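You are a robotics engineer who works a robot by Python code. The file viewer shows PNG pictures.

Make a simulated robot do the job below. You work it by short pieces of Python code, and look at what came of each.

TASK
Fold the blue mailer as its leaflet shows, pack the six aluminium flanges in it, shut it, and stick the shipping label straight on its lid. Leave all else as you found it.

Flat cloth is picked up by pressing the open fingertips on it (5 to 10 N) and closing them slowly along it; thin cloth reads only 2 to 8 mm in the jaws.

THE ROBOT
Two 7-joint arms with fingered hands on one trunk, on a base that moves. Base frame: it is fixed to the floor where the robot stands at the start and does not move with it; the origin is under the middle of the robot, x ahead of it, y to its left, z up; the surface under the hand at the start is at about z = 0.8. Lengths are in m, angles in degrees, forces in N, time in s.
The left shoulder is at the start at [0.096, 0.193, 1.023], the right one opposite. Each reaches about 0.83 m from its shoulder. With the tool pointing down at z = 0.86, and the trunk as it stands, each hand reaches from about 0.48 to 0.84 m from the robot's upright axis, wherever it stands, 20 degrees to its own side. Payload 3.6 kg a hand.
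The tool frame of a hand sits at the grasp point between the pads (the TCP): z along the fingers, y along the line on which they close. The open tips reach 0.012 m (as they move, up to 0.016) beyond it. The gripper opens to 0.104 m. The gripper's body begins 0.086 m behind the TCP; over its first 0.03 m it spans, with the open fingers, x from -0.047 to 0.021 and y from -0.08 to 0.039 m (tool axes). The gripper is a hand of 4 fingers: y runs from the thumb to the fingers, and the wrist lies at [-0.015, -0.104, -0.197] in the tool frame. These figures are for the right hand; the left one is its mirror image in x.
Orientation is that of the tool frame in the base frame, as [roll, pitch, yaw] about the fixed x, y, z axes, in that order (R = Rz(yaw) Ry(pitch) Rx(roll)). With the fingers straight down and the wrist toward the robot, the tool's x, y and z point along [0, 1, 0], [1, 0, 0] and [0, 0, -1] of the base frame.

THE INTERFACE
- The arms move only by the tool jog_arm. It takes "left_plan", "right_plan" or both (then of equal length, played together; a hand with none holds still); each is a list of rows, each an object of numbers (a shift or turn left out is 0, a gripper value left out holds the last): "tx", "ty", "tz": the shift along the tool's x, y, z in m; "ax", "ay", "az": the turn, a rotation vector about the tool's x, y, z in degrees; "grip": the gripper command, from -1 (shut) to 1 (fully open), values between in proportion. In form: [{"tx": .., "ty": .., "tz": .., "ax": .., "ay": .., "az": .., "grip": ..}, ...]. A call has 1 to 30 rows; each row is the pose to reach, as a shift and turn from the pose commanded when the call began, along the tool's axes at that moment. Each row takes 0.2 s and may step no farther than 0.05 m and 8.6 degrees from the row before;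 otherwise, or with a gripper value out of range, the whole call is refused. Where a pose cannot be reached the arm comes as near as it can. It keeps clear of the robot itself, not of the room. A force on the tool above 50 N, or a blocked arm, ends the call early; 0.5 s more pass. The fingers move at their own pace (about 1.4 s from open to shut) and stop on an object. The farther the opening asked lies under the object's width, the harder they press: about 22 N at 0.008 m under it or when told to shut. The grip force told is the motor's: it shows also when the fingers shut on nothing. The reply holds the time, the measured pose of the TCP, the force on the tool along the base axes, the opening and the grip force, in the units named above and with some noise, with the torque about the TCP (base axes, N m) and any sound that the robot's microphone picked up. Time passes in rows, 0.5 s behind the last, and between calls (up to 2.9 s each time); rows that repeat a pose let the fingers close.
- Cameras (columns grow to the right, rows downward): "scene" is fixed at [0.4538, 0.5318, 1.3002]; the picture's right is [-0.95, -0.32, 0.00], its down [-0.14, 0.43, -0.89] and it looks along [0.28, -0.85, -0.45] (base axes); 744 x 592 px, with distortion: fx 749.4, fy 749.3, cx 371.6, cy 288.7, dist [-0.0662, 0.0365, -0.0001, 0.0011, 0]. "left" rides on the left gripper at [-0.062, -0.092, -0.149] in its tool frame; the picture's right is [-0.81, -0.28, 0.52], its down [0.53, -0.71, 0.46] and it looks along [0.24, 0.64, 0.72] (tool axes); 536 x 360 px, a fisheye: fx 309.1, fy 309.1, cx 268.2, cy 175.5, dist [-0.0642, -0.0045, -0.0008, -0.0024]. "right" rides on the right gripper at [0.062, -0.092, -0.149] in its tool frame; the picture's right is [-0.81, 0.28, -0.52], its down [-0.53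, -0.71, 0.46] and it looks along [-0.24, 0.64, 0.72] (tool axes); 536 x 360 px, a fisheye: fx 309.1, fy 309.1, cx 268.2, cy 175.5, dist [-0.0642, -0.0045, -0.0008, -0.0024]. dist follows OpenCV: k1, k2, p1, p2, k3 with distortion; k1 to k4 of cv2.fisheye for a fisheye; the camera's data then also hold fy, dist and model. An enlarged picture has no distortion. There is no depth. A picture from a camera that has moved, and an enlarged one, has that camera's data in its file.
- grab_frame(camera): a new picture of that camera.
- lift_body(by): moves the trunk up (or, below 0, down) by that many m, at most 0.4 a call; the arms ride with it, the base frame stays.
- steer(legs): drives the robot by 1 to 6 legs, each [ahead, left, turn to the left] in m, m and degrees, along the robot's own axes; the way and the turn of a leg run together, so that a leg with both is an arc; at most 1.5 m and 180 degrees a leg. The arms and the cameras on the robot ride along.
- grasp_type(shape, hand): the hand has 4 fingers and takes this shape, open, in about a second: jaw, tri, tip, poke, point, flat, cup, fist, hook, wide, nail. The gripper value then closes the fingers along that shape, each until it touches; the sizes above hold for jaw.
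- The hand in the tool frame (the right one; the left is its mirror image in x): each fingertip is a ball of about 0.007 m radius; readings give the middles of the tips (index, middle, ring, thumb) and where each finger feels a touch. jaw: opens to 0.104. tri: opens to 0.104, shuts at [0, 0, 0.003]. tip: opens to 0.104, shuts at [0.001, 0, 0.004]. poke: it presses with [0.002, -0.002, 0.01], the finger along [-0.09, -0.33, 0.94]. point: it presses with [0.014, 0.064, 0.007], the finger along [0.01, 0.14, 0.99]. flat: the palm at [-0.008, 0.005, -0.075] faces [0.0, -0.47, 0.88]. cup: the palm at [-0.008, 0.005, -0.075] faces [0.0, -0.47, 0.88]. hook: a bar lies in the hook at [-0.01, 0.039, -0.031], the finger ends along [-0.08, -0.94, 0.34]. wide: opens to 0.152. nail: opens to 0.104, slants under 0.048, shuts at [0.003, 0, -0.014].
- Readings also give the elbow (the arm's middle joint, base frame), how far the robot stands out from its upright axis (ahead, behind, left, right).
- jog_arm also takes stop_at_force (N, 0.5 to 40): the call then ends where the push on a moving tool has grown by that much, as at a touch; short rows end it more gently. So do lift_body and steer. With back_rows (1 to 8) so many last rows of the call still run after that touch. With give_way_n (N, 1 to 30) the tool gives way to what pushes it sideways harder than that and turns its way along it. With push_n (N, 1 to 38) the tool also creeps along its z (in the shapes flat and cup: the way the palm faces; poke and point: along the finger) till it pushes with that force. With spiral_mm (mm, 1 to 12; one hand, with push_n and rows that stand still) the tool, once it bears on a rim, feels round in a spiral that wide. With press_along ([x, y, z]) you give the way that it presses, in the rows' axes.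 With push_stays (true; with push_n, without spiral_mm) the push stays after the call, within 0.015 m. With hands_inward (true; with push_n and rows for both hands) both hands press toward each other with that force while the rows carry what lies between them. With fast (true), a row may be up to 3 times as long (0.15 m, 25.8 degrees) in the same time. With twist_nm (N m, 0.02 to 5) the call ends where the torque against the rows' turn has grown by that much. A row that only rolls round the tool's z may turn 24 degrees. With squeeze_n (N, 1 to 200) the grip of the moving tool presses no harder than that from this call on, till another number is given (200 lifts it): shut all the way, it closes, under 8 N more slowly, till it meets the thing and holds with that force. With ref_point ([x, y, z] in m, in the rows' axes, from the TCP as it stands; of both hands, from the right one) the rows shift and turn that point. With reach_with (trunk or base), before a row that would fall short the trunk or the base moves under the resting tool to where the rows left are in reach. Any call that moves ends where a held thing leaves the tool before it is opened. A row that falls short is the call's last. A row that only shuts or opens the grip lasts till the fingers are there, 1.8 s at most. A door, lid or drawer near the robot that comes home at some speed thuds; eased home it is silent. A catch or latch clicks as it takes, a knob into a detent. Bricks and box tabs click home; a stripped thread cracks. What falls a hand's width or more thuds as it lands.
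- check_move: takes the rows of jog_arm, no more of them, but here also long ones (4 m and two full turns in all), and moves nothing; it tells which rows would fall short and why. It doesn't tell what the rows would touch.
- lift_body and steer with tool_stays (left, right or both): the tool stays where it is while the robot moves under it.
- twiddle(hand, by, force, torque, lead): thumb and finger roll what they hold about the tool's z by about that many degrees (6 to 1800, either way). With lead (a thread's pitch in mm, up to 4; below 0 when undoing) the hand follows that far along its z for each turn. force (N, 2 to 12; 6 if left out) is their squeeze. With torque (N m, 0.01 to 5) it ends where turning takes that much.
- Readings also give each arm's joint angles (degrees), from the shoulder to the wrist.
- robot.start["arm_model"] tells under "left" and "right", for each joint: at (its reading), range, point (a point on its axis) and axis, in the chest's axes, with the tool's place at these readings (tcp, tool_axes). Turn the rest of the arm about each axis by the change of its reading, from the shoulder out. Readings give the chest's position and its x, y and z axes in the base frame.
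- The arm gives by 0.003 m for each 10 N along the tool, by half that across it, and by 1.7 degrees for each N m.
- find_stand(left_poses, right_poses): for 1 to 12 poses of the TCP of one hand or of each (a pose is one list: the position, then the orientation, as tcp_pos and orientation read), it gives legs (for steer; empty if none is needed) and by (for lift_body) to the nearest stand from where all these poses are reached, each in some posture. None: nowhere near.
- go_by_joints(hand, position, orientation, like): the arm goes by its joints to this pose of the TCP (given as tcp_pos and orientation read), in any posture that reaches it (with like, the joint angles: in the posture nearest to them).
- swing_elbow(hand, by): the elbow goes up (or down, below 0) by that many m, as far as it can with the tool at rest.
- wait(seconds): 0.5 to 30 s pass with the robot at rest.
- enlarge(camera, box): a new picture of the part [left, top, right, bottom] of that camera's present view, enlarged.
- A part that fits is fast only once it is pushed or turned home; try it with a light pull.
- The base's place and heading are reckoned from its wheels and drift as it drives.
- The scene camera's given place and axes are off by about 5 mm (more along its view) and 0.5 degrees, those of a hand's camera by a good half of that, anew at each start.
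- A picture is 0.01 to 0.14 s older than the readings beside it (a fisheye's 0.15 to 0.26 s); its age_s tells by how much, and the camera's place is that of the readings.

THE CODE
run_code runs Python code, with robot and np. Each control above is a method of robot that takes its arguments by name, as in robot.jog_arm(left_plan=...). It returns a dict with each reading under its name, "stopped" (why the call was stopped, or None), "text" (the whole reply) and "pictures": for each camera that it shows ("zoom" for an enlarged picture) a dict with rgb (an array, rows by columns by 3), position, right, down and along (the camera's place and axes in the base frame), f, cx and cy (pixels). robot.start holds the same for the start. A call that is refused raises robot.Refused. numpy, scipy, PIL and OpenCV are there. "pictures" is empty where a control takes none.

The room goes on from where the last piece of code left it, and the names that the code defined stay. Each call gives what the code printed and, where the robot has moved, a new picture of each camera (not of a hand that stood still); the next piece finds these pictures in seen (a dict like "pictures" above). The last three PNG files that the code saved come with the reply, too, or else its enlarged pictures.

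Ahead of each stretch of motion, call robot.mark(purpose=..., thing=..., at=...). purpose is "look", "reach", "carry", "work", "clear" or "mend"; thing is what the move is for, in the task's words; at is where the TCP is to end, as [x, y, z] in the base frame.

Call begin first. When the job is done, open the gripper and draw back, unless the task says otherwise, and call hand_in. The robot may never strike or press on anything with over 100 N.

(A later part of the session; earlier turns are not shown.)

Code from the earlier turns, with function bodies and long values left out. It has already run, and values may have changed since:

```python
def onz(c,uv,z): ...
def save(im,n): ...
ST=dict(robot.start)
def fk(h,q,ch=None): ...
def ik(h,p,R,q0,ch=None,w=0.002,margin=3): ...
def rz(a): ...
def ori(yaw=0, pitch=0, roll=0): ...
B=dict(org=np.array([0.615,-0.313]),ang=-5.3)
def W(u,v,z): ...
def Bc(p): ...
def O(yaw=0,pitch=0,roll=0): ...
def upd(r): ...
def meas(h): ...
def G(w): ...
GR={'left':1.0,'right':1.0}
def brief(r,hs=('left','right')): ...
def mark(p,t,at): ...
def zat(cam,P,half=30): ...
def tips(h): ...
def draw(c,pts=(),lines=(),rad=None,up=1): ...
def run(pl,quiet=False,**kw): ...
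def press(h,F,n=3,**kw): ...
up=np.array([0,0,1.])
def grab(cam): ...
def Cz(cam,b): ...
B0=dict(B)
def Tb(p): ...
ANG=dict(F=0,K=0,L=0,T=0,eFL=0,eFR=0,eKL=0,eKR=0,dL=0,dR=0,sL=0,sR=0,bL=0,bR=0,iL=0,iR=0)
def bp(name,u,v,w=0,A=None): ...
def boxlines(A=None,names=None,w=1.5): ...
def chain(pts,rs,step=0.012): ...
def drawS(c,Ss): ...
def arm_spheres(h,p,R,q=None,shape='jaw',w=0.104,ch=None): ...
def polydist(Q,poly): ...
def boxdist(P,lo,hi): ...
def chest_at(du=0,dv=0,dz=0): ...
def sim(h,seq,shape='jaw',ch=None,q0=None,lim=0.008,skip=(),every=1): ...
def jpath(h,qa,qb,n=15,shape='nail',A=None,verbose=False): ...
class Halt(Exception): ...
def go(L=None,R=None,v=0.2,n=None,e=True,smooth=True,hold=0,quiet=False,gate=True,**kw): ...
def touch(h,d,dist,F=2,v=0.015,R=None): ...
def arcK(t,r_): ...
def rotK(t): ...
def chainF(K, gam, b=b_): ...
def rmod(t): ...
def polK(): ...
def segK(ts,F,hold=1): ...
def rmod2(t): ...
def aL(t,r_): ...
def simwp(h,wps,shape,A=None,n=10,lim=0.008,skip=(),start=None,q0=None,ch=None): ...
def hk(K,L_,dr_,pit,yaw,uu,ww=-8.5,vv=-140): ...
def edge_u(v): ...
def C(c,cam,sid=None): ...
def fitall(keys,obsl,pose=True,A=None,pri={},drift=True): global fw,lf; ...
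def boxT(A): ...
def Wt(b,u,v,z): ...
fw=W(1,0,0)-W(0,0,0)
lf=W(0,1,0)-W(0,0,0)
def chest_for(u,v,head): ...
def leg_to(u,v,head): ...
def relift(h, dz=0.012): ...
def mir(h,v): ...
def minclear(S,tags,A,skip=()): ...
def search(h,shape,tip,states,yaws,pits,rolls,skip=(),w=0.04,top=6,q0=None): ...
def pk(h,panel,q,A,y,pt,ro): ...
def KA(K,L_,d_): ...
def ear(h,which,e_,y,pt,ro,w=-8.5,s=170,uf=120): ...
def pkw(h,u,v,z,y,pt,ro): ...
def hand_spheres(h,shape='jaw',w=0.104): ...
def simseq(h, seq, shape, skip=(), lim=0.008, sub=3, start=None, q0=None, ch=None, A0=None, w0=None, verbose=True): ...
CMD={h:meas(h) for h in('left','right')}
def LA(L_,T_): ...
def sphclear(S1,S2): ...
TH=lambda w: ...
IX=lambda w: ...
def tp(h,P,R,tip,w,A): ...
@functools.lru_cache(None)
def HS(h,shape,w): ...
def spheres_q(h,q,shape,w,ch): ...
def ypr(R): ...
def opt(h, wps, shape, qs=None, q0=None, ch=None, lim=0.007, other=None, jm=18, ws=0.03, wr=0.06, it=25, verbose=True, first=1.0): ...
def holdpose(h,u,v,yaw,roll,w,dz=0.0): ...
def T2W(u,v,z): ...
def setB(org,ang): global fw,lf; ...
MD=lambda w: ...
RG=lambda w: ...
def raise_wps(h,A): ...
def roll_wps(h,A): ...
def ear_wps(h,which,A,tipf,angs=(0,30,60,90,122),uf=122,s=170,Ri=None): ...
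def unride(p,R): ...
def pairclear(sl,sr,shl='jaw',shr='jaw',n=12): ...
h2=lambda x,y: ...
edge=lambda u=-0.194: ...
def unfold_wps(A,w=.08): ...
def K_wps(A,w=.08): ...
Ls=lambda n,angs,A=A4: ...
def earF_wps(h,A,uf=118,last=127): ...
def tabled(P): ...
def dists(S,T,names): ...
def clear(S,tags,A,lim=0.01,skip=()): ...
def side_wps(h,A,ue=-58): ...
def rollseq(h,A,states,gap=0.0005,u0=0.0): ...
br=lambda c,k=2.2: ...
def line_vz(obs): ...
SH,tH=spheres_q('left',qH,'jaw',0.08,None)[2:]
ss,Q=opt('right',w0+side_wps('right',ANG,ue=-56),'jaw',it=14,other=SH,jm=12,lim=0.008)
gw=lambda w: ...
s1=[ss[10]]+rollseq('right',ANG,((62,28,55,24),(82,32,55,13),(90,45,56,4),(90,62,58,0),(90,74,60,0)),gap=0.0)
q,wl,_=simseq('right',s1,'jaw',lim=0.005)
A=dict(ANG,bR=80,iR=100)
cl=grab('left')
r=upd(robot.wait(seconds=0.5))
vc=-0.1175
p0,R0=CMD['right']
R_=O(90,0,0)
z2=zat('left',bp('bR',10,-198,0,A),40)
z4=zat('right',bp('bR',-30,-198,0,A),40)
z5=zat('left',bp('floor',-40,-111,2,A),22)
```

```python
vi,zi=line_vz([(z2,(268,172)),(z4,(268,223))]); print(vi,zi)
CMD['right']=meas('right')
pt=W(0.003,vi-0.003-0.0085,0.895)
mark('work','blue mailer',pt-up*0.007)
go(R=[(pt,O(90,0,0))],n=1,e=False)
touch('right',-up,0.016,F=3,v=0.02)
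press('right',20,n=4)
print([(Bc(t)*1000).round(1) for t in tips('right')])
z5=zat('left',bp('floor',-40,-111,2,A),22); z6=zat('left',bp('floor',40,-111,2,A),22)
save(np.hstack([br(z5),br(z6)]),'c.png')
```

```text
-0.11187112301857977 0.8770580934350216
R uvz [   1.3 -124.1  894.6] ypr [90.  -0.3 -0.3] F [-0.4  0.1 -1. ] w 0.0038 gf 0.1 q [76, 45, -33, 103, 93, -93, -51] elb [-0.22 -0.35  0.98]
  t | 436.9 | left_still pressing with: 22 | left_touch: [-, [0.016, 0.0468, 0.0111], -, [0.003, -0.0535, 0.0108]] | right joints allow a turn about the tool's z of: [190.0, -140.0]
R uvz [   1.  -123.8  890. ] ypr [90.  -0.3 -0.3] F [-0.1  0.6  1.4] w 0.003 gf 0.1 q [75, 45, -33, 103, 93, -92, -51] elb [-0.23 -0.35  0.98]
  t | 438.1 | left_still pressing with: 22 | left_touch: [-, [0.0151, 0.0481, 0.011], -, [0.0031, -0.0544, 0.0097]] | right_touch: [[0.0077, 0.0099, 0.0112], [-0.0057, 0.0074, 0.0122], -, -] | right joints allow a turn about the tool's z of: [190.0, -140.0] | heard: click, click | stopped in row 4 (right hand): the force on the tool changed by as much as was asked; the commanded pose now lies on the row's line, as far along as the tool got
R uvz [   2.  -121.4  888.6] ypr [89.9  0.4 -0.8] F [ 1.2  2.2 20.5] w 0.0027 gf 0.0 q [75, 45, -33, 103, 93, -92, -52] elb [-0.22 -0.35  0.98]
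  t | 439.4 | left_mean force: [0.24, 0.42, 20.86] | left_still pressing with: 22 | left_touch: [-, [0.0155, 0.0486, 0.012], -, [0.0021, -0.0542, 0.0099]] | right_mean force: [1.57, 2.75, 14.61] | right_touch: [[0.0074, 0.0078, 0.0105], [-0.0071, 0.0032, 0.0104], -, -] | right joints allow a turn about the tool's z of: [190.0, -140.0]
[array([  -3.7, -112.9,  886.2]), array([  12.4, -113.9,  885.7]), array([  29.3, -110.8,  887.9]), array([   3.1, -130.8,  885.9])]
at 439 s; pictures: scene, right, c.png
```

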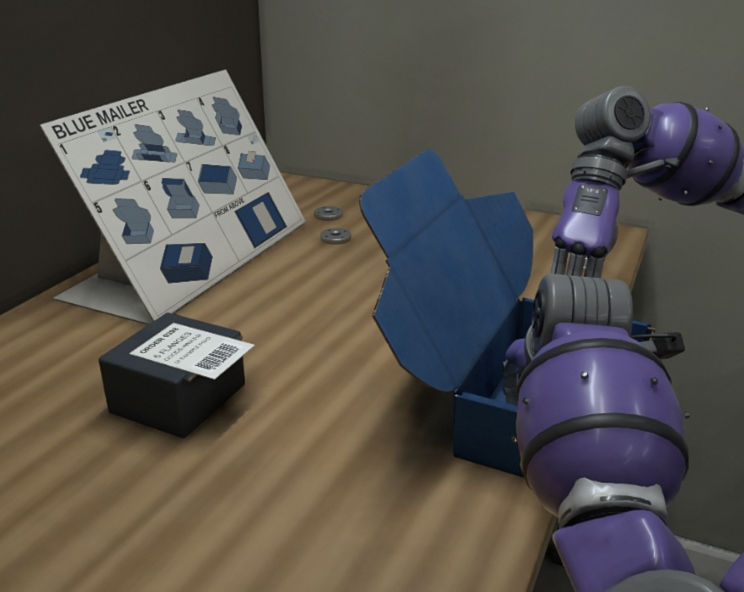

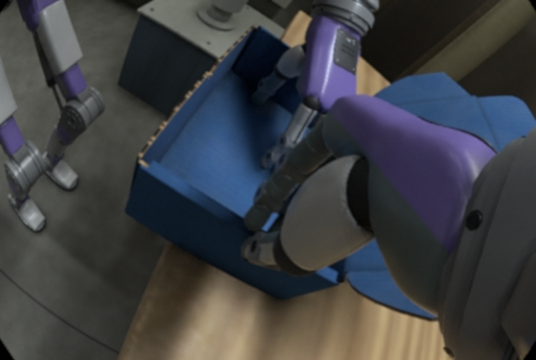

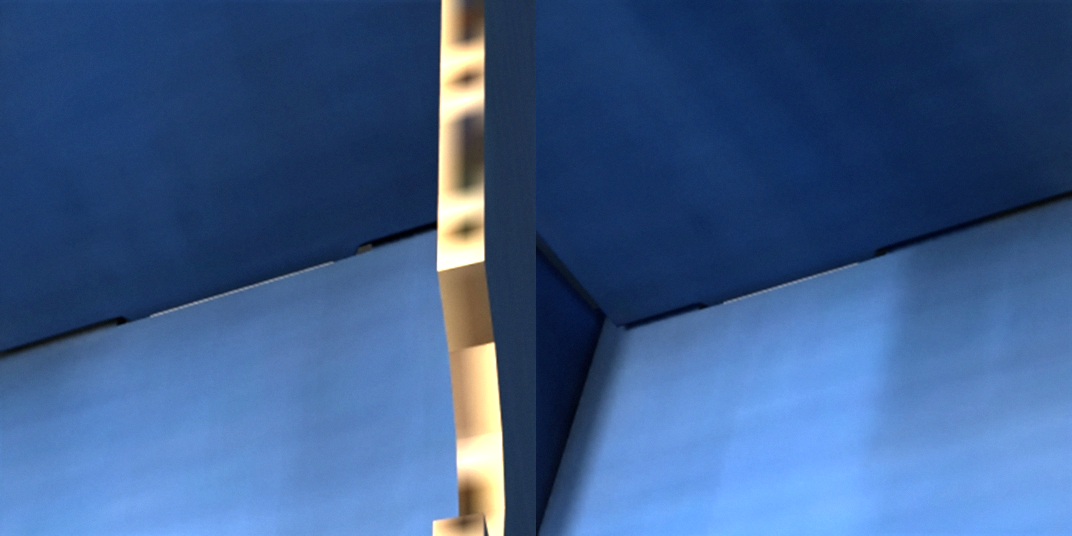

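```python
ANG.update(bR=88,iR=92)
relift('left'); relift('right'); R_=O(90,0,0)
sl=[(CMD['left'][0]+up*0.05,CMD['left'][1],0.09,ANG),(W(-0.015,0.085,0.925),O(-58,5,-3),0.09,ANG),(W(-0.04,0.24,0.97),O(-35,15,-10),0.09,ANG)]
sr=[(W(0.001,-0.119,0.903),R_,0.022,ANG),(W(-0.004,-0.1165,0.895),R_,0.04,ANG),(W(-0.008,-0.1165,0.848),R_,0.04,ANG)]
q,wl,_=simseq('left',sl,'jaw',lim=0.006,skip=('floor','table')); q,wr_,_=simseq('right',sr[1:],'jaw',lim=0.006,start=sr[0][:2],w0=0.022); assert not wl and not wr_
mark('reach','blue mailer',sr[-1][0])
go(L=[(x[0],x[1],gw(x[2])) for x in sl[:2]],R=[(x[0],x[1],gw(x[2])) for x in sr[:2]],v=0.16)
go(L=[(x[0],x[1],gw(x[2])) for x in sl[2:]],R=[(x[0],x[1],gw(x[2])) for x in sr[2:]],v=0.2)
r=run({'right_plan':[{'grip':-1}]},squeeze_n=14)
z5=zat('right',bp('floor',-40,111,2,A),22); z6=zat('right',bp('floor',40,111,2,A),22)
save(np.hstack([br(z5),br(z6)]),'c.png')
z3=Cz('scene',[330,110,680,560]); save(draw(z3,list(tips('right')),boxlines(ANG,['F','K','L','sL','sR','bL','bR','T','dL','dR']),rad=.007),'b.png')
```

```text
left ikerr 0.0025 [57, 101, -32, 141, 85, -27, 21] {}
right ikerr 0.0000 [70, 45, -35, 103, 90, -88, -54] {}
L uvz [-14.7  87.1 917.5] ypr [-58.2   4.9  -3.4] F [-0.   0.2  0.2] w 0.0881 gf 0.0 q [77, 43, -44, 129, 65, -76, 15] elb [-0.16  0.44  0.98]
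R uvz [  -4.3 -119.   889.3] ypr [90.4 -0.4  0.7] F [-0.5 -0.2  0.1] w 0.0401 gf 0.0 q [75, 44, -34, 104, 93, -93, -50] elb [-0.23 -0.35  0.98]
  t | 441.4 | left joints allow a turn about the tool's z of: [200.0, -130.0] | right joints allow a turn about the tool's z of: [110.0, -140.0]
L uvz [-38.9 241.6 964.7] ypr [-34.8  14.6 -10.8] F [0.2 0.  0.2] w 0.0881 gf 0.1 q [47, 105, -27, 142, 81, -20, 26] elb [-0.33  0.56  1.2 ]
R uvz [  -8.6 -119.8  841.1] ypr [90.4 -0.4  0.7] F [ 0.1 -0.4  0.3] w 0.0401 gf 0.0 q [69, 45, -35, 103, 90, -88, -54] elb [-0.24 -0.34  0.97]
  t | 443.0 | left joints allow a turn about the tool's z of: [0.0, 0.0] | right joints allow a turn about the tool's z of: [120.0, -140.0]
R uvz [  -8.5 -119.8  841.2] ypr [90.4 -0.3  0.7] F [0.  0.4 0.4] w 0.0043 gf 14.1 q [69, 45, -35, 103, 90, -88, -54] elb [-0.24 -0.34  0.97]
  t | 445.3 | left_mean force: [-0.12, -0.07, -0.12] | right_mean force: [0.01, 0.13, 0.33] | right_touch: [[0.0057, 0.0021, 0.0033], [-0.0122, 0.0018, 0.0039], -, [0.0005, -0.0074, 0.0022]] | right joints allow a turn about the tool's z of: [120.0, -140.0]
at 445 s; pictures: scene, right, left, c.png, b.png
```

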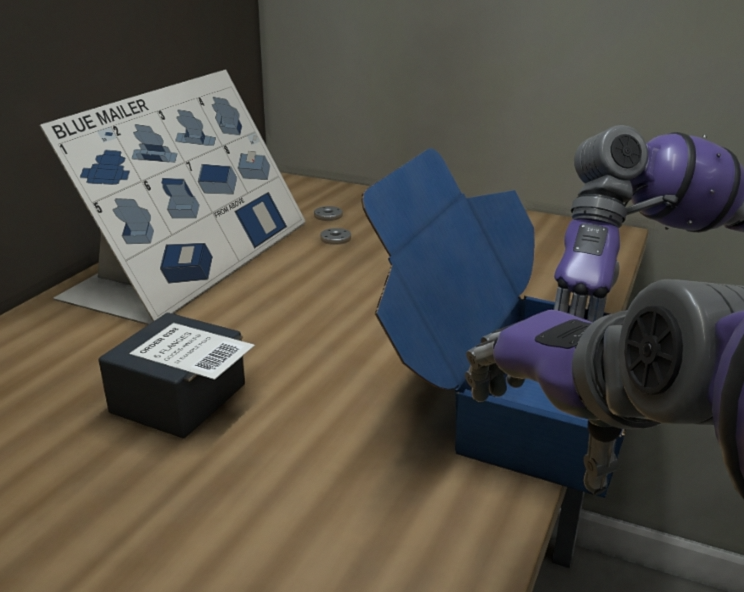

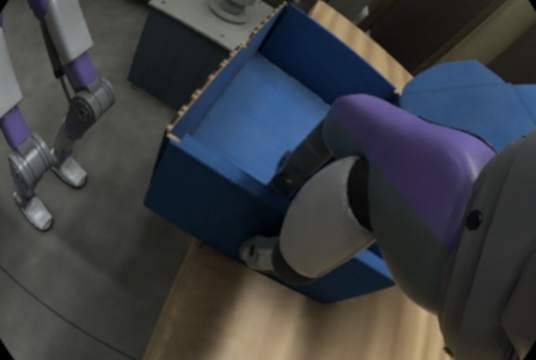

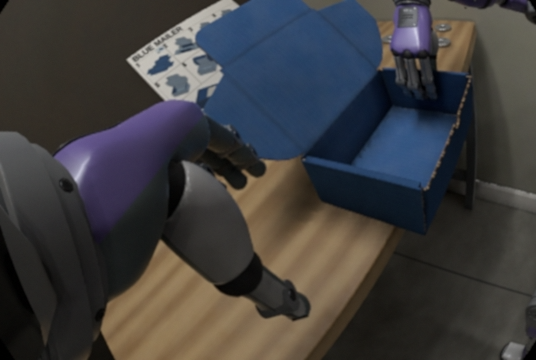

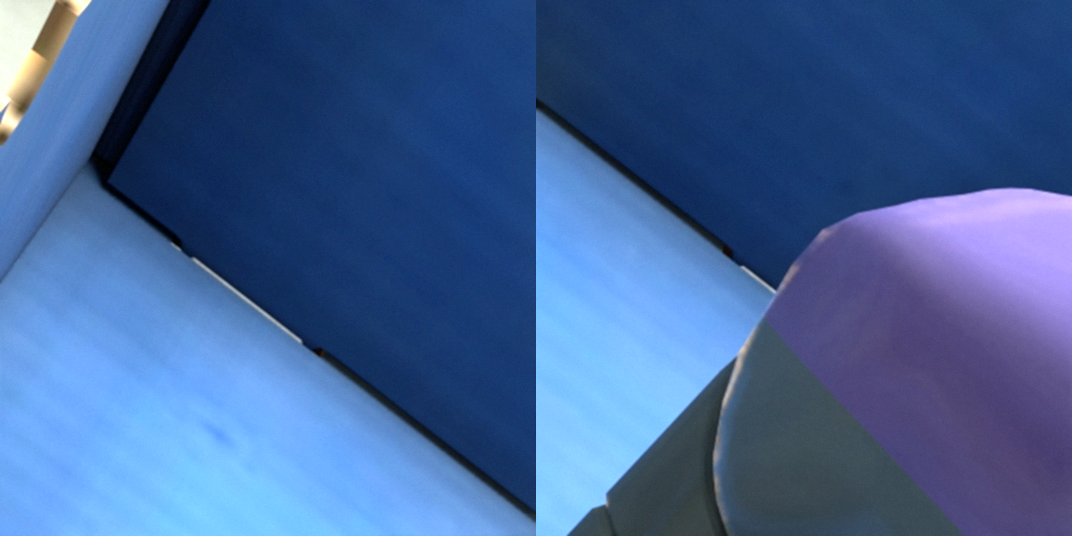

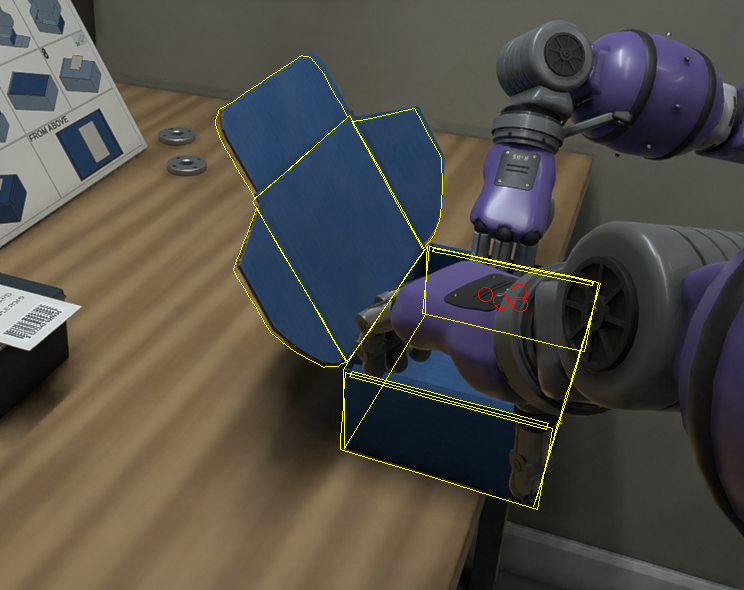

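```python
for h in('left','right'): CMD[h]=meas(h)
def legT(u,v,head):
    b=Bc(T2W(u,v,0)); return leg_to(b[0],b[1],head+B0['ang']-B['ang'])
def robT(): return Tb(np.r_[ST['robot x, y, heading'][:2],0])[:2].round(3),round(ST['robot x, y, heading'][2]-B0['ang'],1)
def ride(fn):
    x0,y0,h0=ST['robot x, y, heading']; r=fn(); x1,y1,h1=ST['robot x, y, heading']
    setB(rz(h1-h0)@(np.r_[B['org'],0]-[x0,y0,0])+[x1,y1,0],B['ang']+h1-h0); return r
leg=legT(-0.39,0.13,-15); print(leg)
mark('carry','blue mailer',T2W(0.012,-0.14,0.841))
r=ride(lambda:upd(robot.steer(legs=[leg]))); brief(r); print(robT(),Tb(W(0,0,0.8)),B['ang']-B0['ang'])
for h in('left','right'): CMD[h]=meas(h)
OUT=['F','K','L','sL','sR','bL','bR','T','dL','dR']
z3=Cz('scene',[200,90,620,480]); save(draw(z3,list(tips('right')),boxlines(ANG,OUT),rad=.007),'b.png')
```

```text
[0.21892689482036898, -0.03470068338664693, -8.233110943407825]
L uvz [-38.7 240.8 962.6] ypr [-34.5  14.5 -10.7] F [-0.1 -0.7 -0.4] w 0.0881 gf 0.1 q [47, 105, -26, 142, 81, -21, 26] elb [-0.33  0.56  1.21]
R uvz [  -5.9 -120.1  842.5] ypr [90.6 -0.3  0.7] F [-0.1 -0.6 -0.8] w 0.0036 gf 14.3 q [69, 45, -35, 103, 90, -88, -54] elb [-0.24 -0.35  0.97]
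  t | 447.3 | right_touch: [[0.0061, 0.002, 0.0038], [-0.0114, 0.0017, 0.0038], -, [0.0002, -0.0076, 0.002]]
(array([-0.394,  0.13 ]), np.float64(-15.6)) [ 0.0327 -0.0313  0.8   ] -11.362146603567297
at 447 s; pictures: scene, right, left, b.png
```

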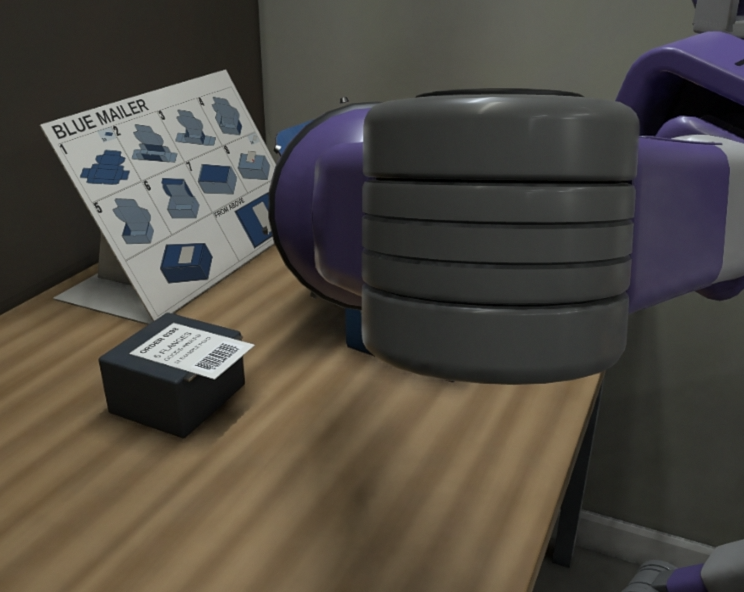

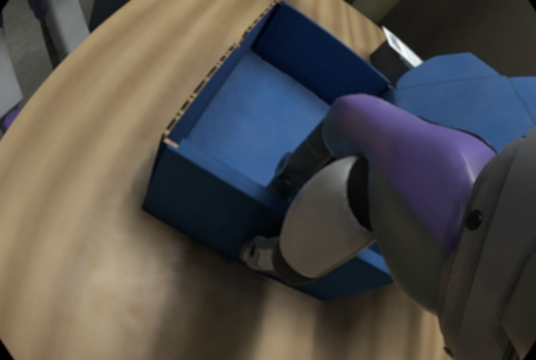

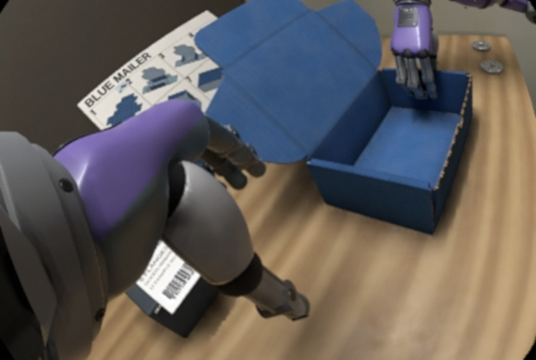

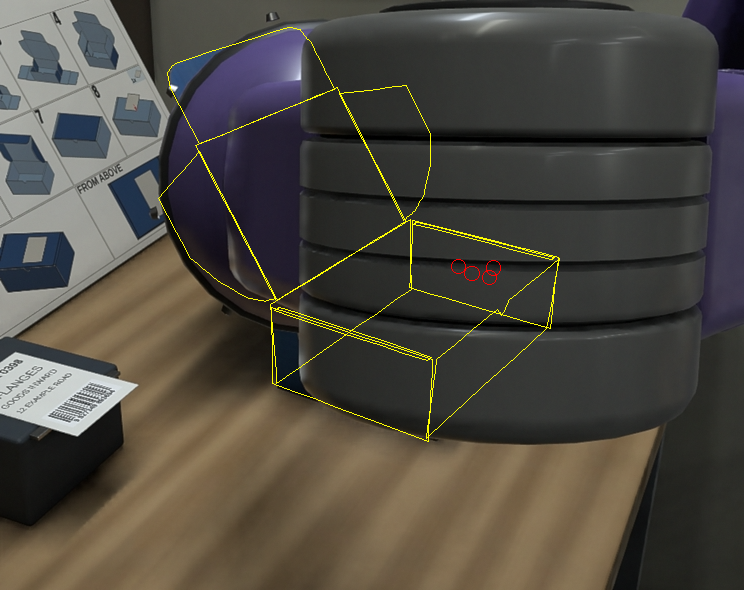

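```python
def OT(y=0,p=0,r=0): return ori(y+B0['ang'],p,r)
Rr_=CMD['right'][1]
sr=[(CMD['right'][0]+up*0.004,Rr_,0.04,ANG),(CMD['right'][0]+up*0.06-lf*0.004,Rr_,0.05,ANG),(T2W(0.02,-0.24,0.93),OT(35,5,0),0.065,ANG),(T2W(0.025,-0.335,0.91),OT(-5,8,0),0.072,ANG)]
for cand in([(W(-0.05,0.255,0.945),O(-55,22,-5),0.09,ANG),(W(-0.06,0.27,0.91),O(-72,25,0),0.09,ANG)],[(W(-0.04,0.255,0.94),O(-60,15,0),0.09,ANG),(W(-0.04,0.27,0.90),O(-85,15,0),0.09,ANG)]):
    q,wl,_=simseq('left',cand,'jaw',lim=0.03)
q,wr_,_=simseq('right',sr,'jaw',lim=0.03,skip=('sR','iR','bR','eFR','eKR'),w0=0.03)
pts=fk('right',q)[2]; print('elbow',Tb(pts[3]).round(2))
```

```text
left ikerr 0.0000 [78, 97, -69, 125, 152, -35, -86] {}
left ikerr 0.0000 [57, 83, -35, 116, 127, -57, -67] {}
right ikerr 0.0000 [48, 66, -10, 115, 59, -64, 18] {'ring/dR': (12, 2.8), 'middle/dR': (19, 2.9), 'index/dR': (26, 3.0)}
elbow [-0.38 -0.37  1.02]
at 447 s; pictures: none, as the robot has not moved
```

```python
mark('clear','blue mailer',sr[1][0])
go(R=[(x[0],x[1],gw(x[2])) for x in sr[:1]],n=2,e=False,squeeze_n=200)
mark('reach','aluminium flange',sr[-1][0])
go(R=[(x[0],x[1],gw(x[2])) for x in sr[1:]],v=0.22)
cr=grab('right'); save(draw(cr,[],boxlines(ANG,OUT),up=2),'c.png')
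```

```text
R uvz [  -6.5 -120.7  846. ] ypr [90.6 -0.4  0.7] F [-0.2  0.2  0.2] w 0.009 gf 0.1 q [70, 45, -35, 103, 90, -89, -54] elb [-0.24 -0.35  0.97]
  t | 448.1 | right joints allow a turn about the tool's z of: [120.0, -140.0]
R uvz [  50.6 -300.1  908.5] ypr [6.4 8.  0. ] F [ 0.3 -0.3 -0.6] w 0.0714 gf 0.1 q [48, 67, -10, 115, 59, -63, 19] elb [-0.35 -0.42  1.02]
  t | 451.9 | right joints allow a turn about the tool's z of: [70.0, -180.0]
at 452 s; pictures: scene, right, c.png
```

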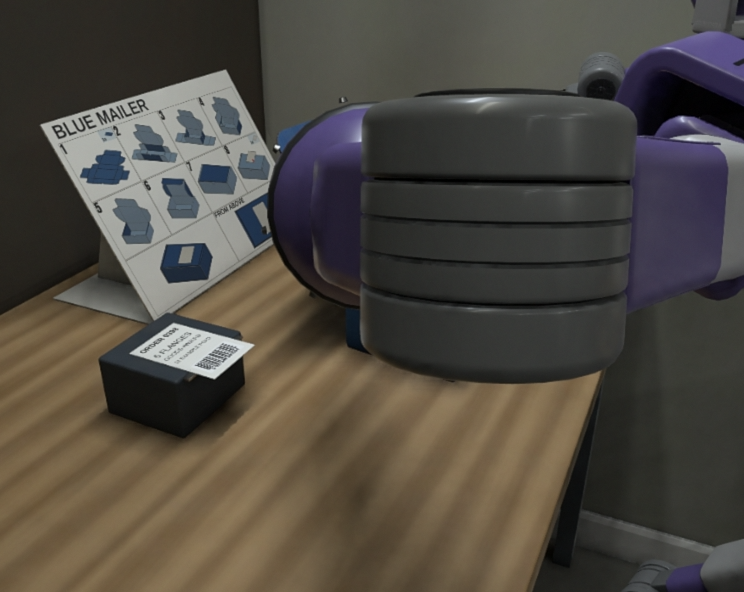

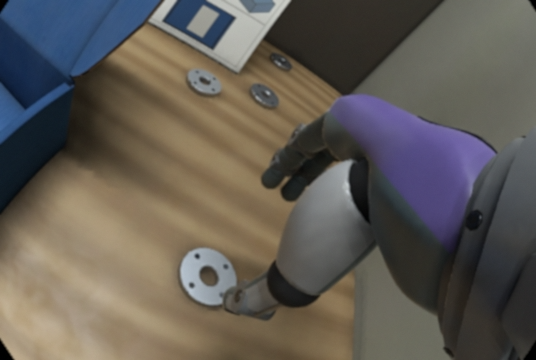

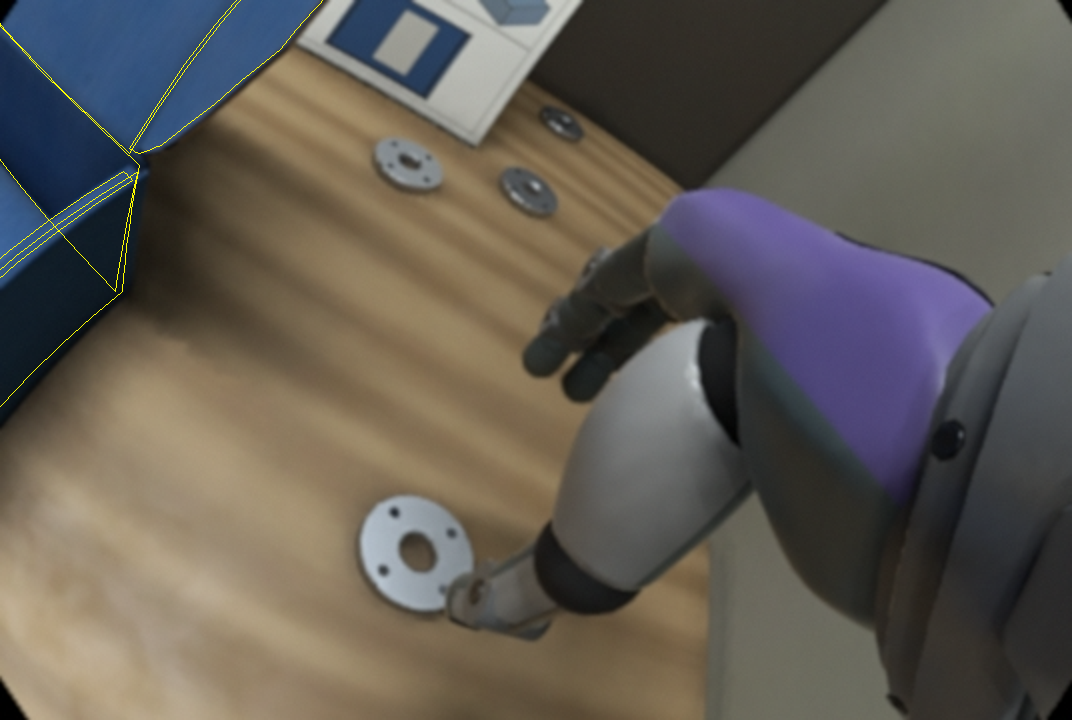

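```python
zf=Cz('right',[165,235,255,325]); zg=Cz('right',[175,20,305,125])
save(zf['rgb'],'a.png'); save(zg['rgb'],'b.png')
for uv in((208,276),(204,80),(264,94),(281,61)): print(Tb(onz(cr,uv,0.807)).round(3))
```

```text
[ 0.037 -0.34   0.807]
[ 0.3   -0.252  0.807]
[ 0.359 -0.345  0.807]
[ 0.527 -0.36   0.807]
at 452 s; pictures: a.png, b.png
```

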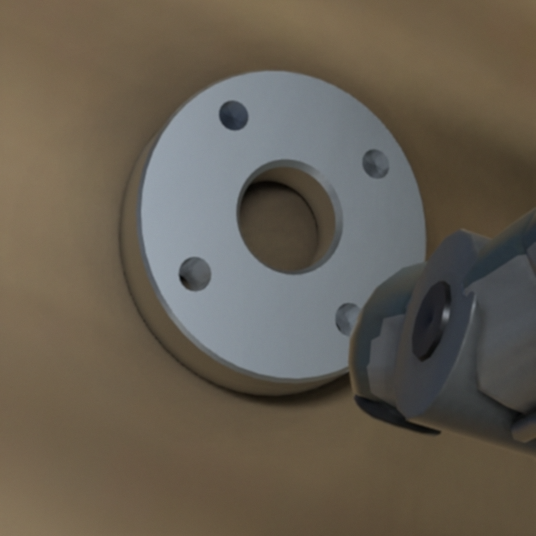

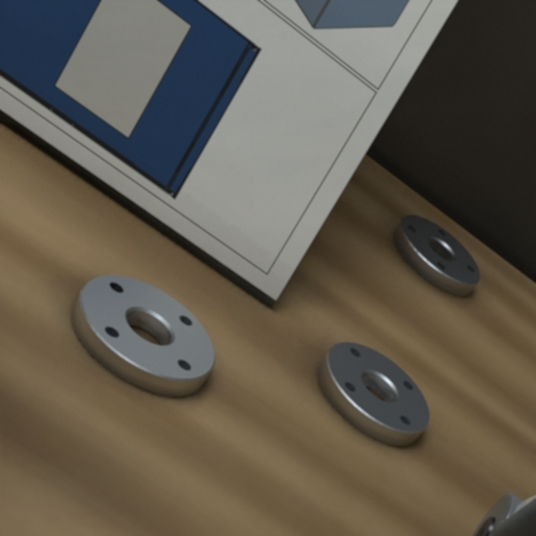

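```python
def circ(c,uvs,z):
    P=np.array([onz(c,uv,z)[:2] for uv in uvs]); s=np.linalg.lstsq(np.c_[2*P,np.ones(len(P))],(P**2).sum(1),rcond=None)[0]; return np.r_[s[:2],z],np.sqrt(s[2]+s[0]**2+s[1]**2)
c1,r1=circ(zf,[(270,70),(141,207),(426,232),(290,381),(185,329),(385,125),(185,108)],0.807); print(Tb(c1),r1)
for zb in(0.799,): print(np.linalg.norm(onz(zf,(152,327),zb)[:2]-c1[:2]),np.linalg.norm(onz(zf,(265,397),zb)[:2]-c1[:2]))
FL=[c1]+[onz(zg,uv,0.807) for uv in((150,325),(380,385),(441,249))]; print([Tb(p).round(4) for p in FL]); print('leaflet corner',Tb(onz(zg,(275,302),0.803)).round(3))
from scipy.spatial.transform import Rotation as Rot
eul=lambda R:Rot.from_matrix(R).as_euler('xyz',degrees=True).round(1).tolist()
pf=FL[3]+up*0.003
for y,ro in((0,0),(30,-20),(45,-30),(60,-40),(-45,30)):
    R=OT(y,0,ro); r=robot.find_stand(right_poses=[[*pf.round(4).tolist(),*eul(R)]]); print(y,ro,{k:r[k] for k in r if k in('legs','by')} or r['text'][:300])
```

```text
[ 0.0371 -0.3412  0.807 ] 0.026633802881919858
0.026838169344444364 0.02722317152628206
[array([ 0.0371, -0.3412,  0.807 ]), array([ 0.2998, -0.2537,  0.807 ]), array([ 0.3619, -0.3483,  0.807 ]), array([ 0.533 , -0.3623,  0.807 ])]
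leaflet corner [ 0.379 -0.292  0.803]
0 0 {'legs': [[0.225, -0.15, 0.0], [0.0, 0.0, 30.0]], 'by': 0.0}
30 -20 {'legs': [[0.225, -0.15, 0.0], [0.0, 0.0, 30.0]], 'by': 0.0}
45 -30 {'legs': [[0.225, -0.15, 0.0], [0.0, 0.0, 30.0]], 'by': 0.0}
60 -40 {'legs': [[0.225, -0.15, 0.0], [0.0, 0.0, 30.0]], 'by': 0.0}
-45 30 {'legs': [[0.225, -0.15, 0.0], [0.0, 0.0, 30.0]], 'by': 0.0}
at 452 s; pictures: scene
```

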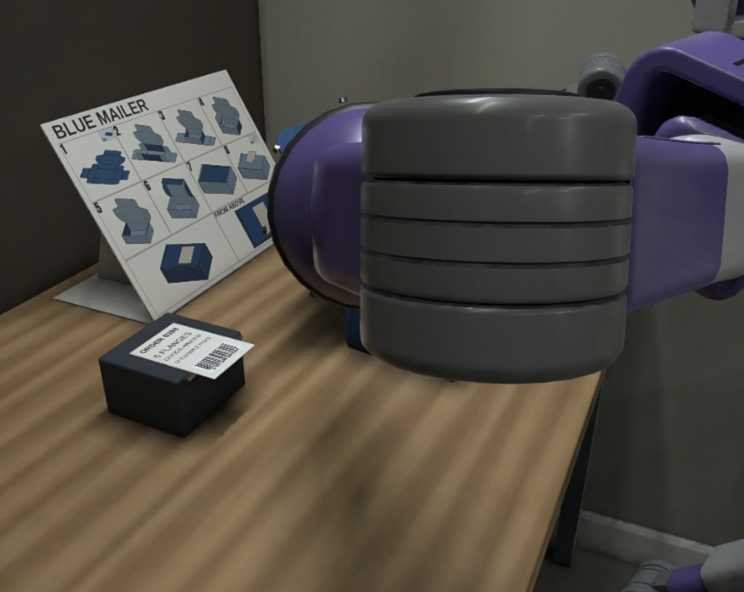

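```python
mark('reach','aluminium flange',FL[0]+up*0.005)
r=upd(robot.grasp_type(shape='tri',hand='right')); GR['right']=1.0
Rg=OT(5,0.8,0); pg=np.r_[FL[0][:2],0.8]-Rg@np.array([-0.002,0,0]); pg[2]=0.8
go(R=[(pg+up*0.06,Rg,G(0.078)),(pg+up*0.02,Rg,G(0.072))],v=0.14)
print(ST['right_fingertips'])
touch('right',-up,0.014,F=2,v=0.02)
print([(Tb(t)*1000).round(1) for t in tips('right')])
z1=zat('right',FL[0],70); save(draw(z1,[FL[0]],[]),'a.png')
```

```text
R uvz [  63.4 -301.7  819.5] ypr [16.6  0.9  0. ] F [ 0.3 -0.4  0. ] w 0.0728 gf 0.1 q [52, 59, -20, 100, 64, -61, -2] elb [-0.32 -0.4   0.98]
  t | 455.1 | right joints allow a turn about the tool's z of: [90.0, -150.0]
[[0.0098, 0.0431, 0.0038], [-0.0096, 0.0421, 0.0044], [-0.0251, -0.0066, -0.0552], [0.0006, -0.0426, 0.0032]]
R uvz [  63.9 -300.8  811.6] ypr [16.6  0.8  0. ] F [0.5 0.1 1. ] w 0.0733 gf 0.1 q [52, 58, -20, 99, 63, -60, -2] elb [-0.32 -0.39  0.98]
  t | 456.4 | right_touch: [-, -, -, [0.004, -0.0507, 0.0113]] | right joints allow a turn about the tool's z of: [170.0, -150.0] | stopped in row 4 (right hand): the force on the tool changed by as much as was asked; the commanded pose now lies on the row's line, as far along as the tool got
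[array([  78.1, -325.1,  808.4]), array([  78.9, -344.5,  807.8]), array([  31. , -364.4,  866.7]), array([  -7.5, -342.5,  808. ])]
at 456 s; pictures: scene, right, a.png
```

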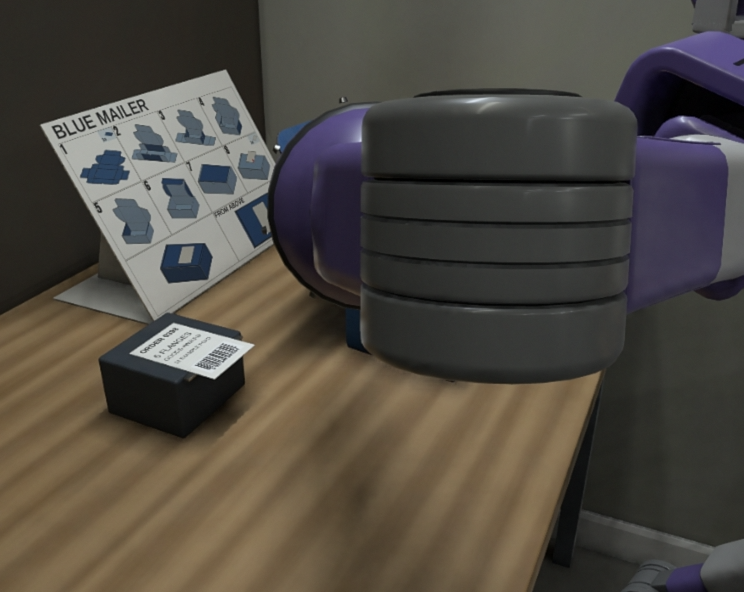

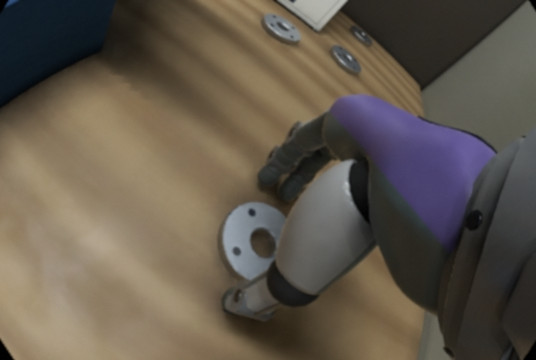

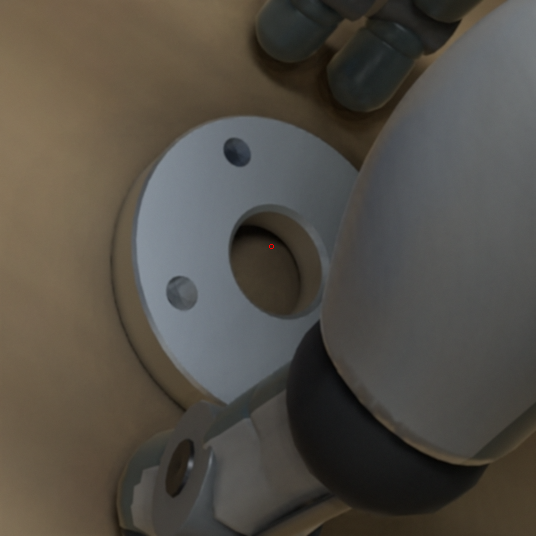

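```python
def shut(h,F=14,push=3):
    return run({h+'_plan':[{'grip':G(0.040)}]},squeeze_n=F,push_n=push)
r=shut('right'); print(ST['right_fingertips'],ST['right_touch'])
p0,R0=CMD['right']
mark('carry','aluminium flange',p0+up*0.04)
go(R=[(p0+up*0.04,R0)],v=0.1)
z1=zat('right',meas('right')[0],70); save(z1['rgb'],'a.png'); cl=grab('left'); save(draw(cl,[],boxlines(ANG,OUT),up=2),'c.png')
```

```text
R uvz [  62.6 -301.8  811.8] ypr [16.6  0.8  0. ] F [-0.7 -0.6  1.5] w 0.0443 gf 12.2 q [52, 59, -20, 99, 63, -60, -2] elb [-0.32 -0.39  0.98]
  t | 458.1 | right_touch: [[0.0068, 0.0226, 0.0042], [-0.0082, 0.0241, 0.004], -, [0.0004, -0.0286, 0.0046]] | right joints allow a turn about the tool's z of: [170.0, -150.0]
[[0.0087, 0.0262, 0.0043], [-0.0089, 0.0289, 0.0036], [-0.0252, -0.0067, -0.0626], [0.0012, -0.0331, 0.0026]] [[0.0068, 0.0226, 0.0042], [-0.0082, 0.0241, 0.004], None, [0.0004, -0.0286, 0.0046]]
R uvz [  63.9 -299.9  850.4] ypr [16.6  0.8  0. ] F [-0.3 -0.7 -0.7] w 0.044 gf 10.1 q [55, 60, -19, 102, 65, -65, 0] elb [-0.32 -0.4   1.  ]
  t | 459.4 | right_touch: [[0.0078, 0.0209, 0.0047], [-0.008, 0.0245, 0.0049], -, [-0.0006, -0.0281, 0.0038]] | right joints allow a turn about the tool's z of: [170.0, -160.0]
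at 459 s; pictures: scene, right, a.png, c.png
```

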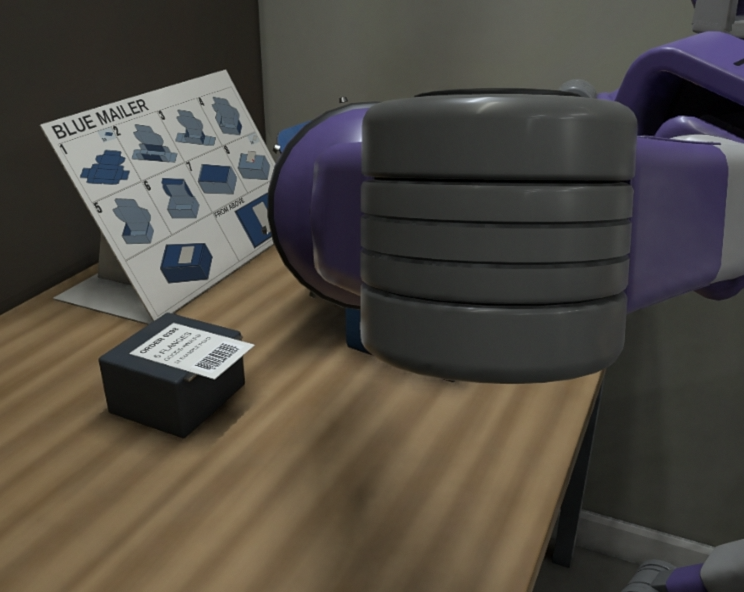

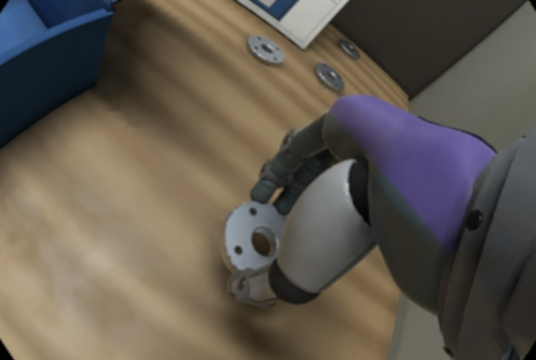

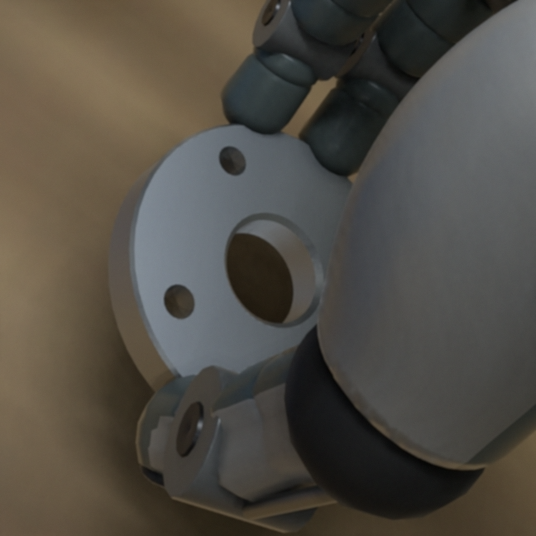

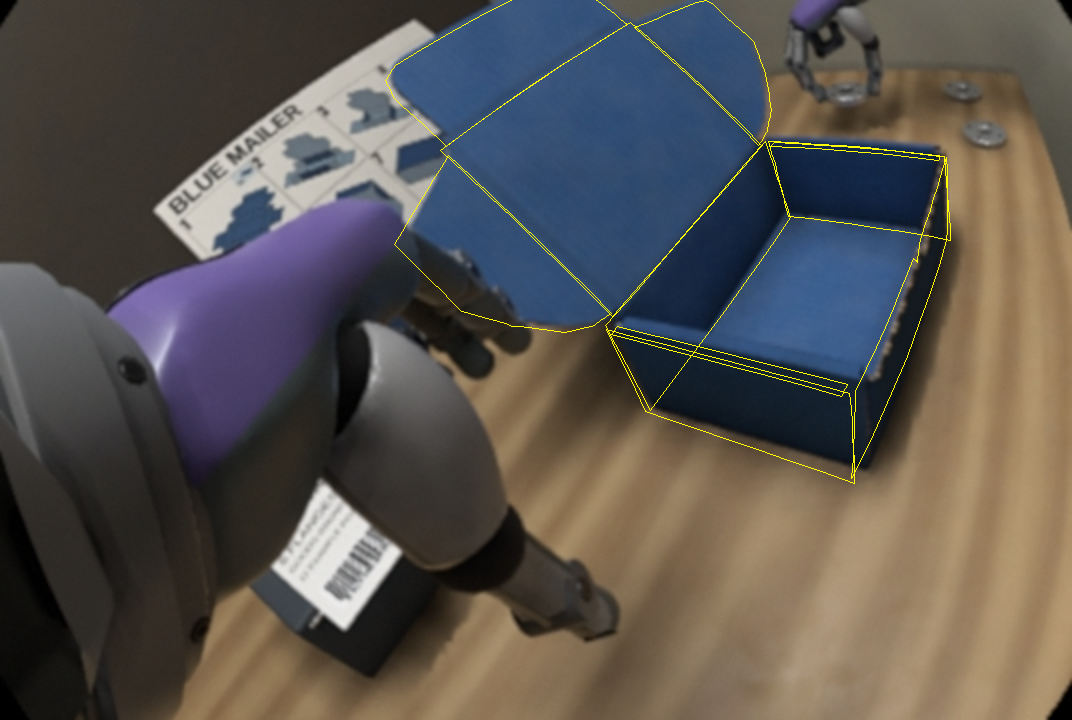

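```python
obs=[(cl,h2(870,467),'floor',(-77.5,120,-1.5)),(cl,h2(655,405),'floor',(77.5,120,-1.5)),(cl,h2(938,148),'bR',(-75,-196,0)),(cl,h2(772,138),'bR',(75,-196,0)),(cr,h2(146,172),'sR',(77.5,-193,-1.5)),(cl,h2(855,378),'sL',(-77.5,193,-1.5))]
fitall([],obs,drift=False); print(Tb(W(0,0,.8)),B['ang']-B0['ang'])
_hsj=hand_spheres
def hand_spheres(h,shape='jaw',w=0.104):
    if shape not in('tri','trid'): return _hsj(h,shape,w)
    S,t=_hsj('right','jaw',w); S=S.copy(); t=list(t); k=[i for i,x in enumerate(t) if x!='ring']; S=S[k]; t=[t[i] for i in k]
    for i,x in enumerate(t):
        if x=='index': S[i,0]+=0.003
    c=chain([(-.025,-.007,-.058),(-.027,.0,-.036),(-.029,.029,-.036),(-.032,.03,-.08)],[.007,.007,.008,.011],0.007); S=np.vstack([S,c]); t+=['curl']*len(c)
    if shape=='trid': c=[[.023*np.cos(a),.023*np.sin(a),.007,.004] for a in np.arange(0,6.28,.52)]; S=np.vstack([S,c]); t+=['disc']*len(c)
    if h=='left': S[:,0]*=-1
    return S,t
def place(v,level,R,pre=(),zoff=0.0,u=-0.002,dry=False):
    zt=0.8148+0.008*level+zoff
    seq=[(p,R_,0.05,ANG) for p,R_ in pre]+[(W(-0.022,-0.15,0.92+zoff),R,0.05,ANG),(W(u-0.004,v-0.012,0.905+zoff),R,0.05,ANG),(W(u,v,0.86+zoff),R,0.05,ANG),(W(u,v,zt+0.005),R,0.05,ANG)]
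    q,wst,em=simseq('right',seq,'trid',lim=0.008,skip=('floor','table'),w0=0.05); assert em<0.001 and all(x[0]>=4 for x in wst.values())
    if dry: return
    mark('carry','aluminium flange',W(u,v,zt))
    go(R=[x[:2] for x in seq],v=0.24)
    touch('right',-up,0.011,F=2,v=0.02)
    run({'right_plan':[{'grip':G(0.064)}]})
    return seq
place(0.056,0,O(15,0.8,0),pre=[(CMD['right'][0]+up*0.04+lf*0.03-fw*0.02,CMD['right'][1])])
z1=zat('right',meas('right')[0],120); save(draw(z1,[W(-0.002,0.056,0.81)],boxlines(ANG,['floor'])),'a.png')
```

```text
{} pose [ 0.6447 -0.3595] -15.1 soff [-0.001  -0.0003 -0.0041] res mm [3.  1.2 0.8 1.  9.1 4. ]
[ 0.0312 -0.0427  0.8   ] -9.771773824635595
right ikerr 0.0000 [68, 25, -59, 124, 20, -91, 48] {}
R uvz [  0.9  57.4 820.6] ypr [15.   0.9 -0.1] F [ 0.8  0.  -0.3] w 0.0431 gf 8.6 q [68, 25, -58, 124, 20, -92, 48] elb [-0.21 -0.23  0.91]
  t | 462.6 | right_touch: [[0.0081, 0.021, 0.0044], [-0.0079, 0.0237, 0.006], -, [-0.0011, -0.0285, 0.0053]] | right joints allow a turn about the tool's z of: [30.0, -230.0]
R uvz [ -0.8  57.3 815.2] ypr [15.   0.9  0. ] F [ 0.9 -0.4  0.6] w 0.0441 gf 10.6 q [68, 25, -59, 124, 19, -91, 48] elb [-0.21 -0.23  0.91]
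  t | 463.6 | right_touch: [[0.0083, 0.0211, 0.0041], [-0.0084, 0.024, 0.005], -, [-0.0012, -0.0276, 0.0035]] | right joints allow a turn about the tool's z of: [30.0, -230.0] | stopped in row 3 (right hand): the force on the tool changed by as much as was asked; the commanded pose now lies on the row's line, as far along as the tool got
R uvz [ -0.7  57.1 814.9] ypr [15.   0.9  0. ] F [ 0.6 -0.  -0.5] w 0.0641 gf 0.0 q [68, 25, -59, 124, 19, -91, 48] elb [-0.21 -0.23  0.91]
  t | 465.1 | left_mean force: [0.0, 0.11, -0.06] | right_mean force: [0.25, -0.09, 0.54] | right joints allow a turn about the tool's z of: [30.0, -230.0]
at 465 s; pictures: scene, right, a.png
```

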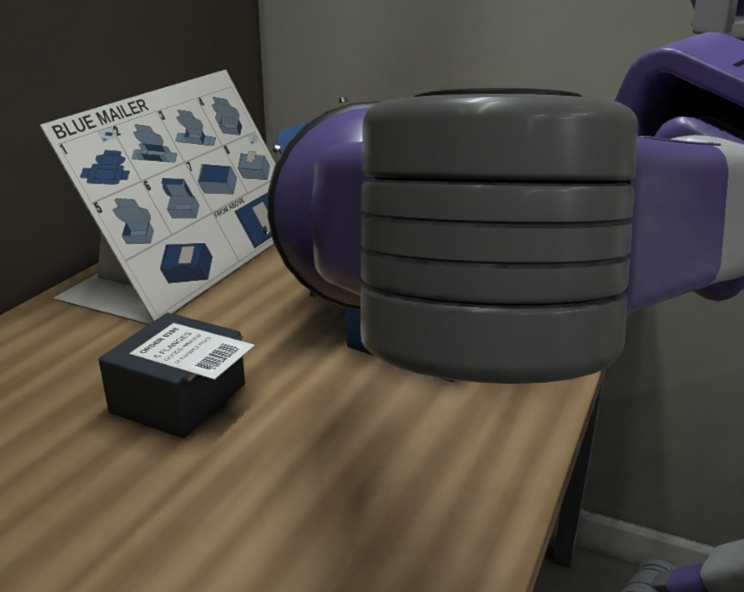

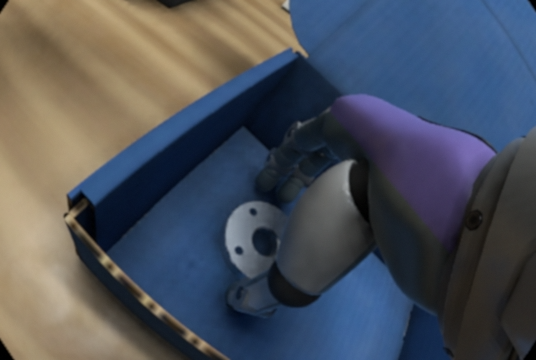

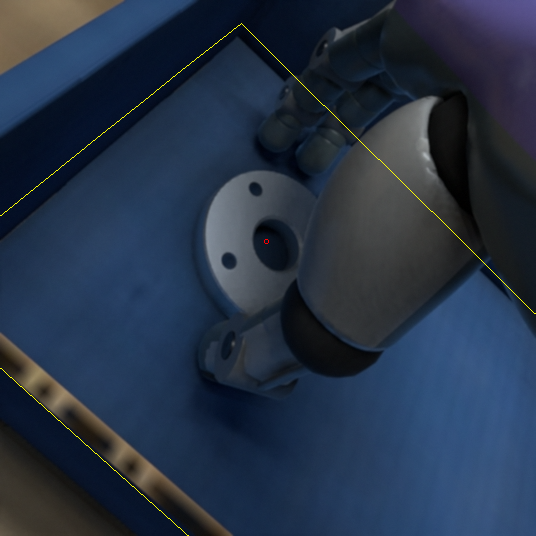

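```python
cl=grab('left'); zl=Cz('left',[460,30,520,85]); NF=[T2W(-0.121,-0.312,0.807),T2W(-0.106,-0.435,0.807)]; save(draw(zl,NF),'a.png')
def pickseq(P,R,via=None,zoff=0.0):
    pg=np.r_[P[:2],0.8115+zoff]; p0,R0=CMD['right']; Rm=Rot.from_matrix([R0,R]).mean([2,1]).as_matrix()
    return [(p0+up*0.045,R0,0.064,ANG),(np.r_[(p0-lf*0.02)[:2],0.905+zoff],R0,0.066,ANG),(W(-0.03,-0.15,0.915+zoff),Rm,0.07,ANG)]+(via or [])+[(pg+up*0.055,R,0.073,ANG),(pg+up*0.012,R,0.073,ANG)]
for P in NF:
    for y in(0,20,40,60):
        q,wst,em=simseq('right',pickseq(P,OT(y,0.8,0)),'tri',lim=0.02,skip=('floor','table'),w0=0.064); print(y,'elbow',Tb(fk('right',q)[2][3]).round(2))
```

```text
right ikerr 0.0000 [2, 49, 30, 130, 59, -69, -1] {}
0 elbow [-0.51 -0.3   0.95]
right ikerr 0.0000 [5, 52, 29, 122, 76, -71, -26] {}
20 elbow [-0.49 -0.31  0.96]
right ikerr 0.0000 [11, 57, 24, 114, 89, -76, -48] {}
40 elbow [-0.47 -0.33  0.97]
right ikerr 0.0000 [20, 64, 12, 106, 100, -81, -67] {}
60 elbow [-0.44 -0.35  1.  ]
right ikerr 0.0000 [11, 56, 30, 103, 73, -67, -21] {'drum/wall': (-4, 4.0), 'wrist/wall': (19, 4.0)}
0 elbow [-0.47 -0.33  0.97]
right ikerr 0.0000 [17, 61, 24, 93, 88, -72, -46] {'drum/wall': (-39, 4.0), 'wrist/wall': (-10, 4.0), 'fore/wall': (-2, 4.0), 'palm/wall': (8, 4.0)}
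20 elbow [-0.45 -0.35  0.99]
right ikerr 0.0000 [29, 66, 11, 83, 99, -80, -68] {'drum/wall': (-67, 4.0), 'fore/wall': (-26, 4.0), 'wrist/wall': (-34, 4.0), 'palm/wall': (-3, 4.0)}
40 elbow [-0.42 -0.36  1.01]
right ikerr 0.0000 [48, 65, -6, 72, 102, -93, -87] {'drum/wall': (-86, 4.0), 'fore/wall': (-40, 4.0), 'wrist/wall': (-49, 4.0), 'palm/wall': (-8, 4.0), 'cam/wall': (-7, 4.0), 'thumb/wall': (12, 4.0)}
60 elbow [-0.38 -0.37  1.01]
at 465 s; pictures: a.png
```

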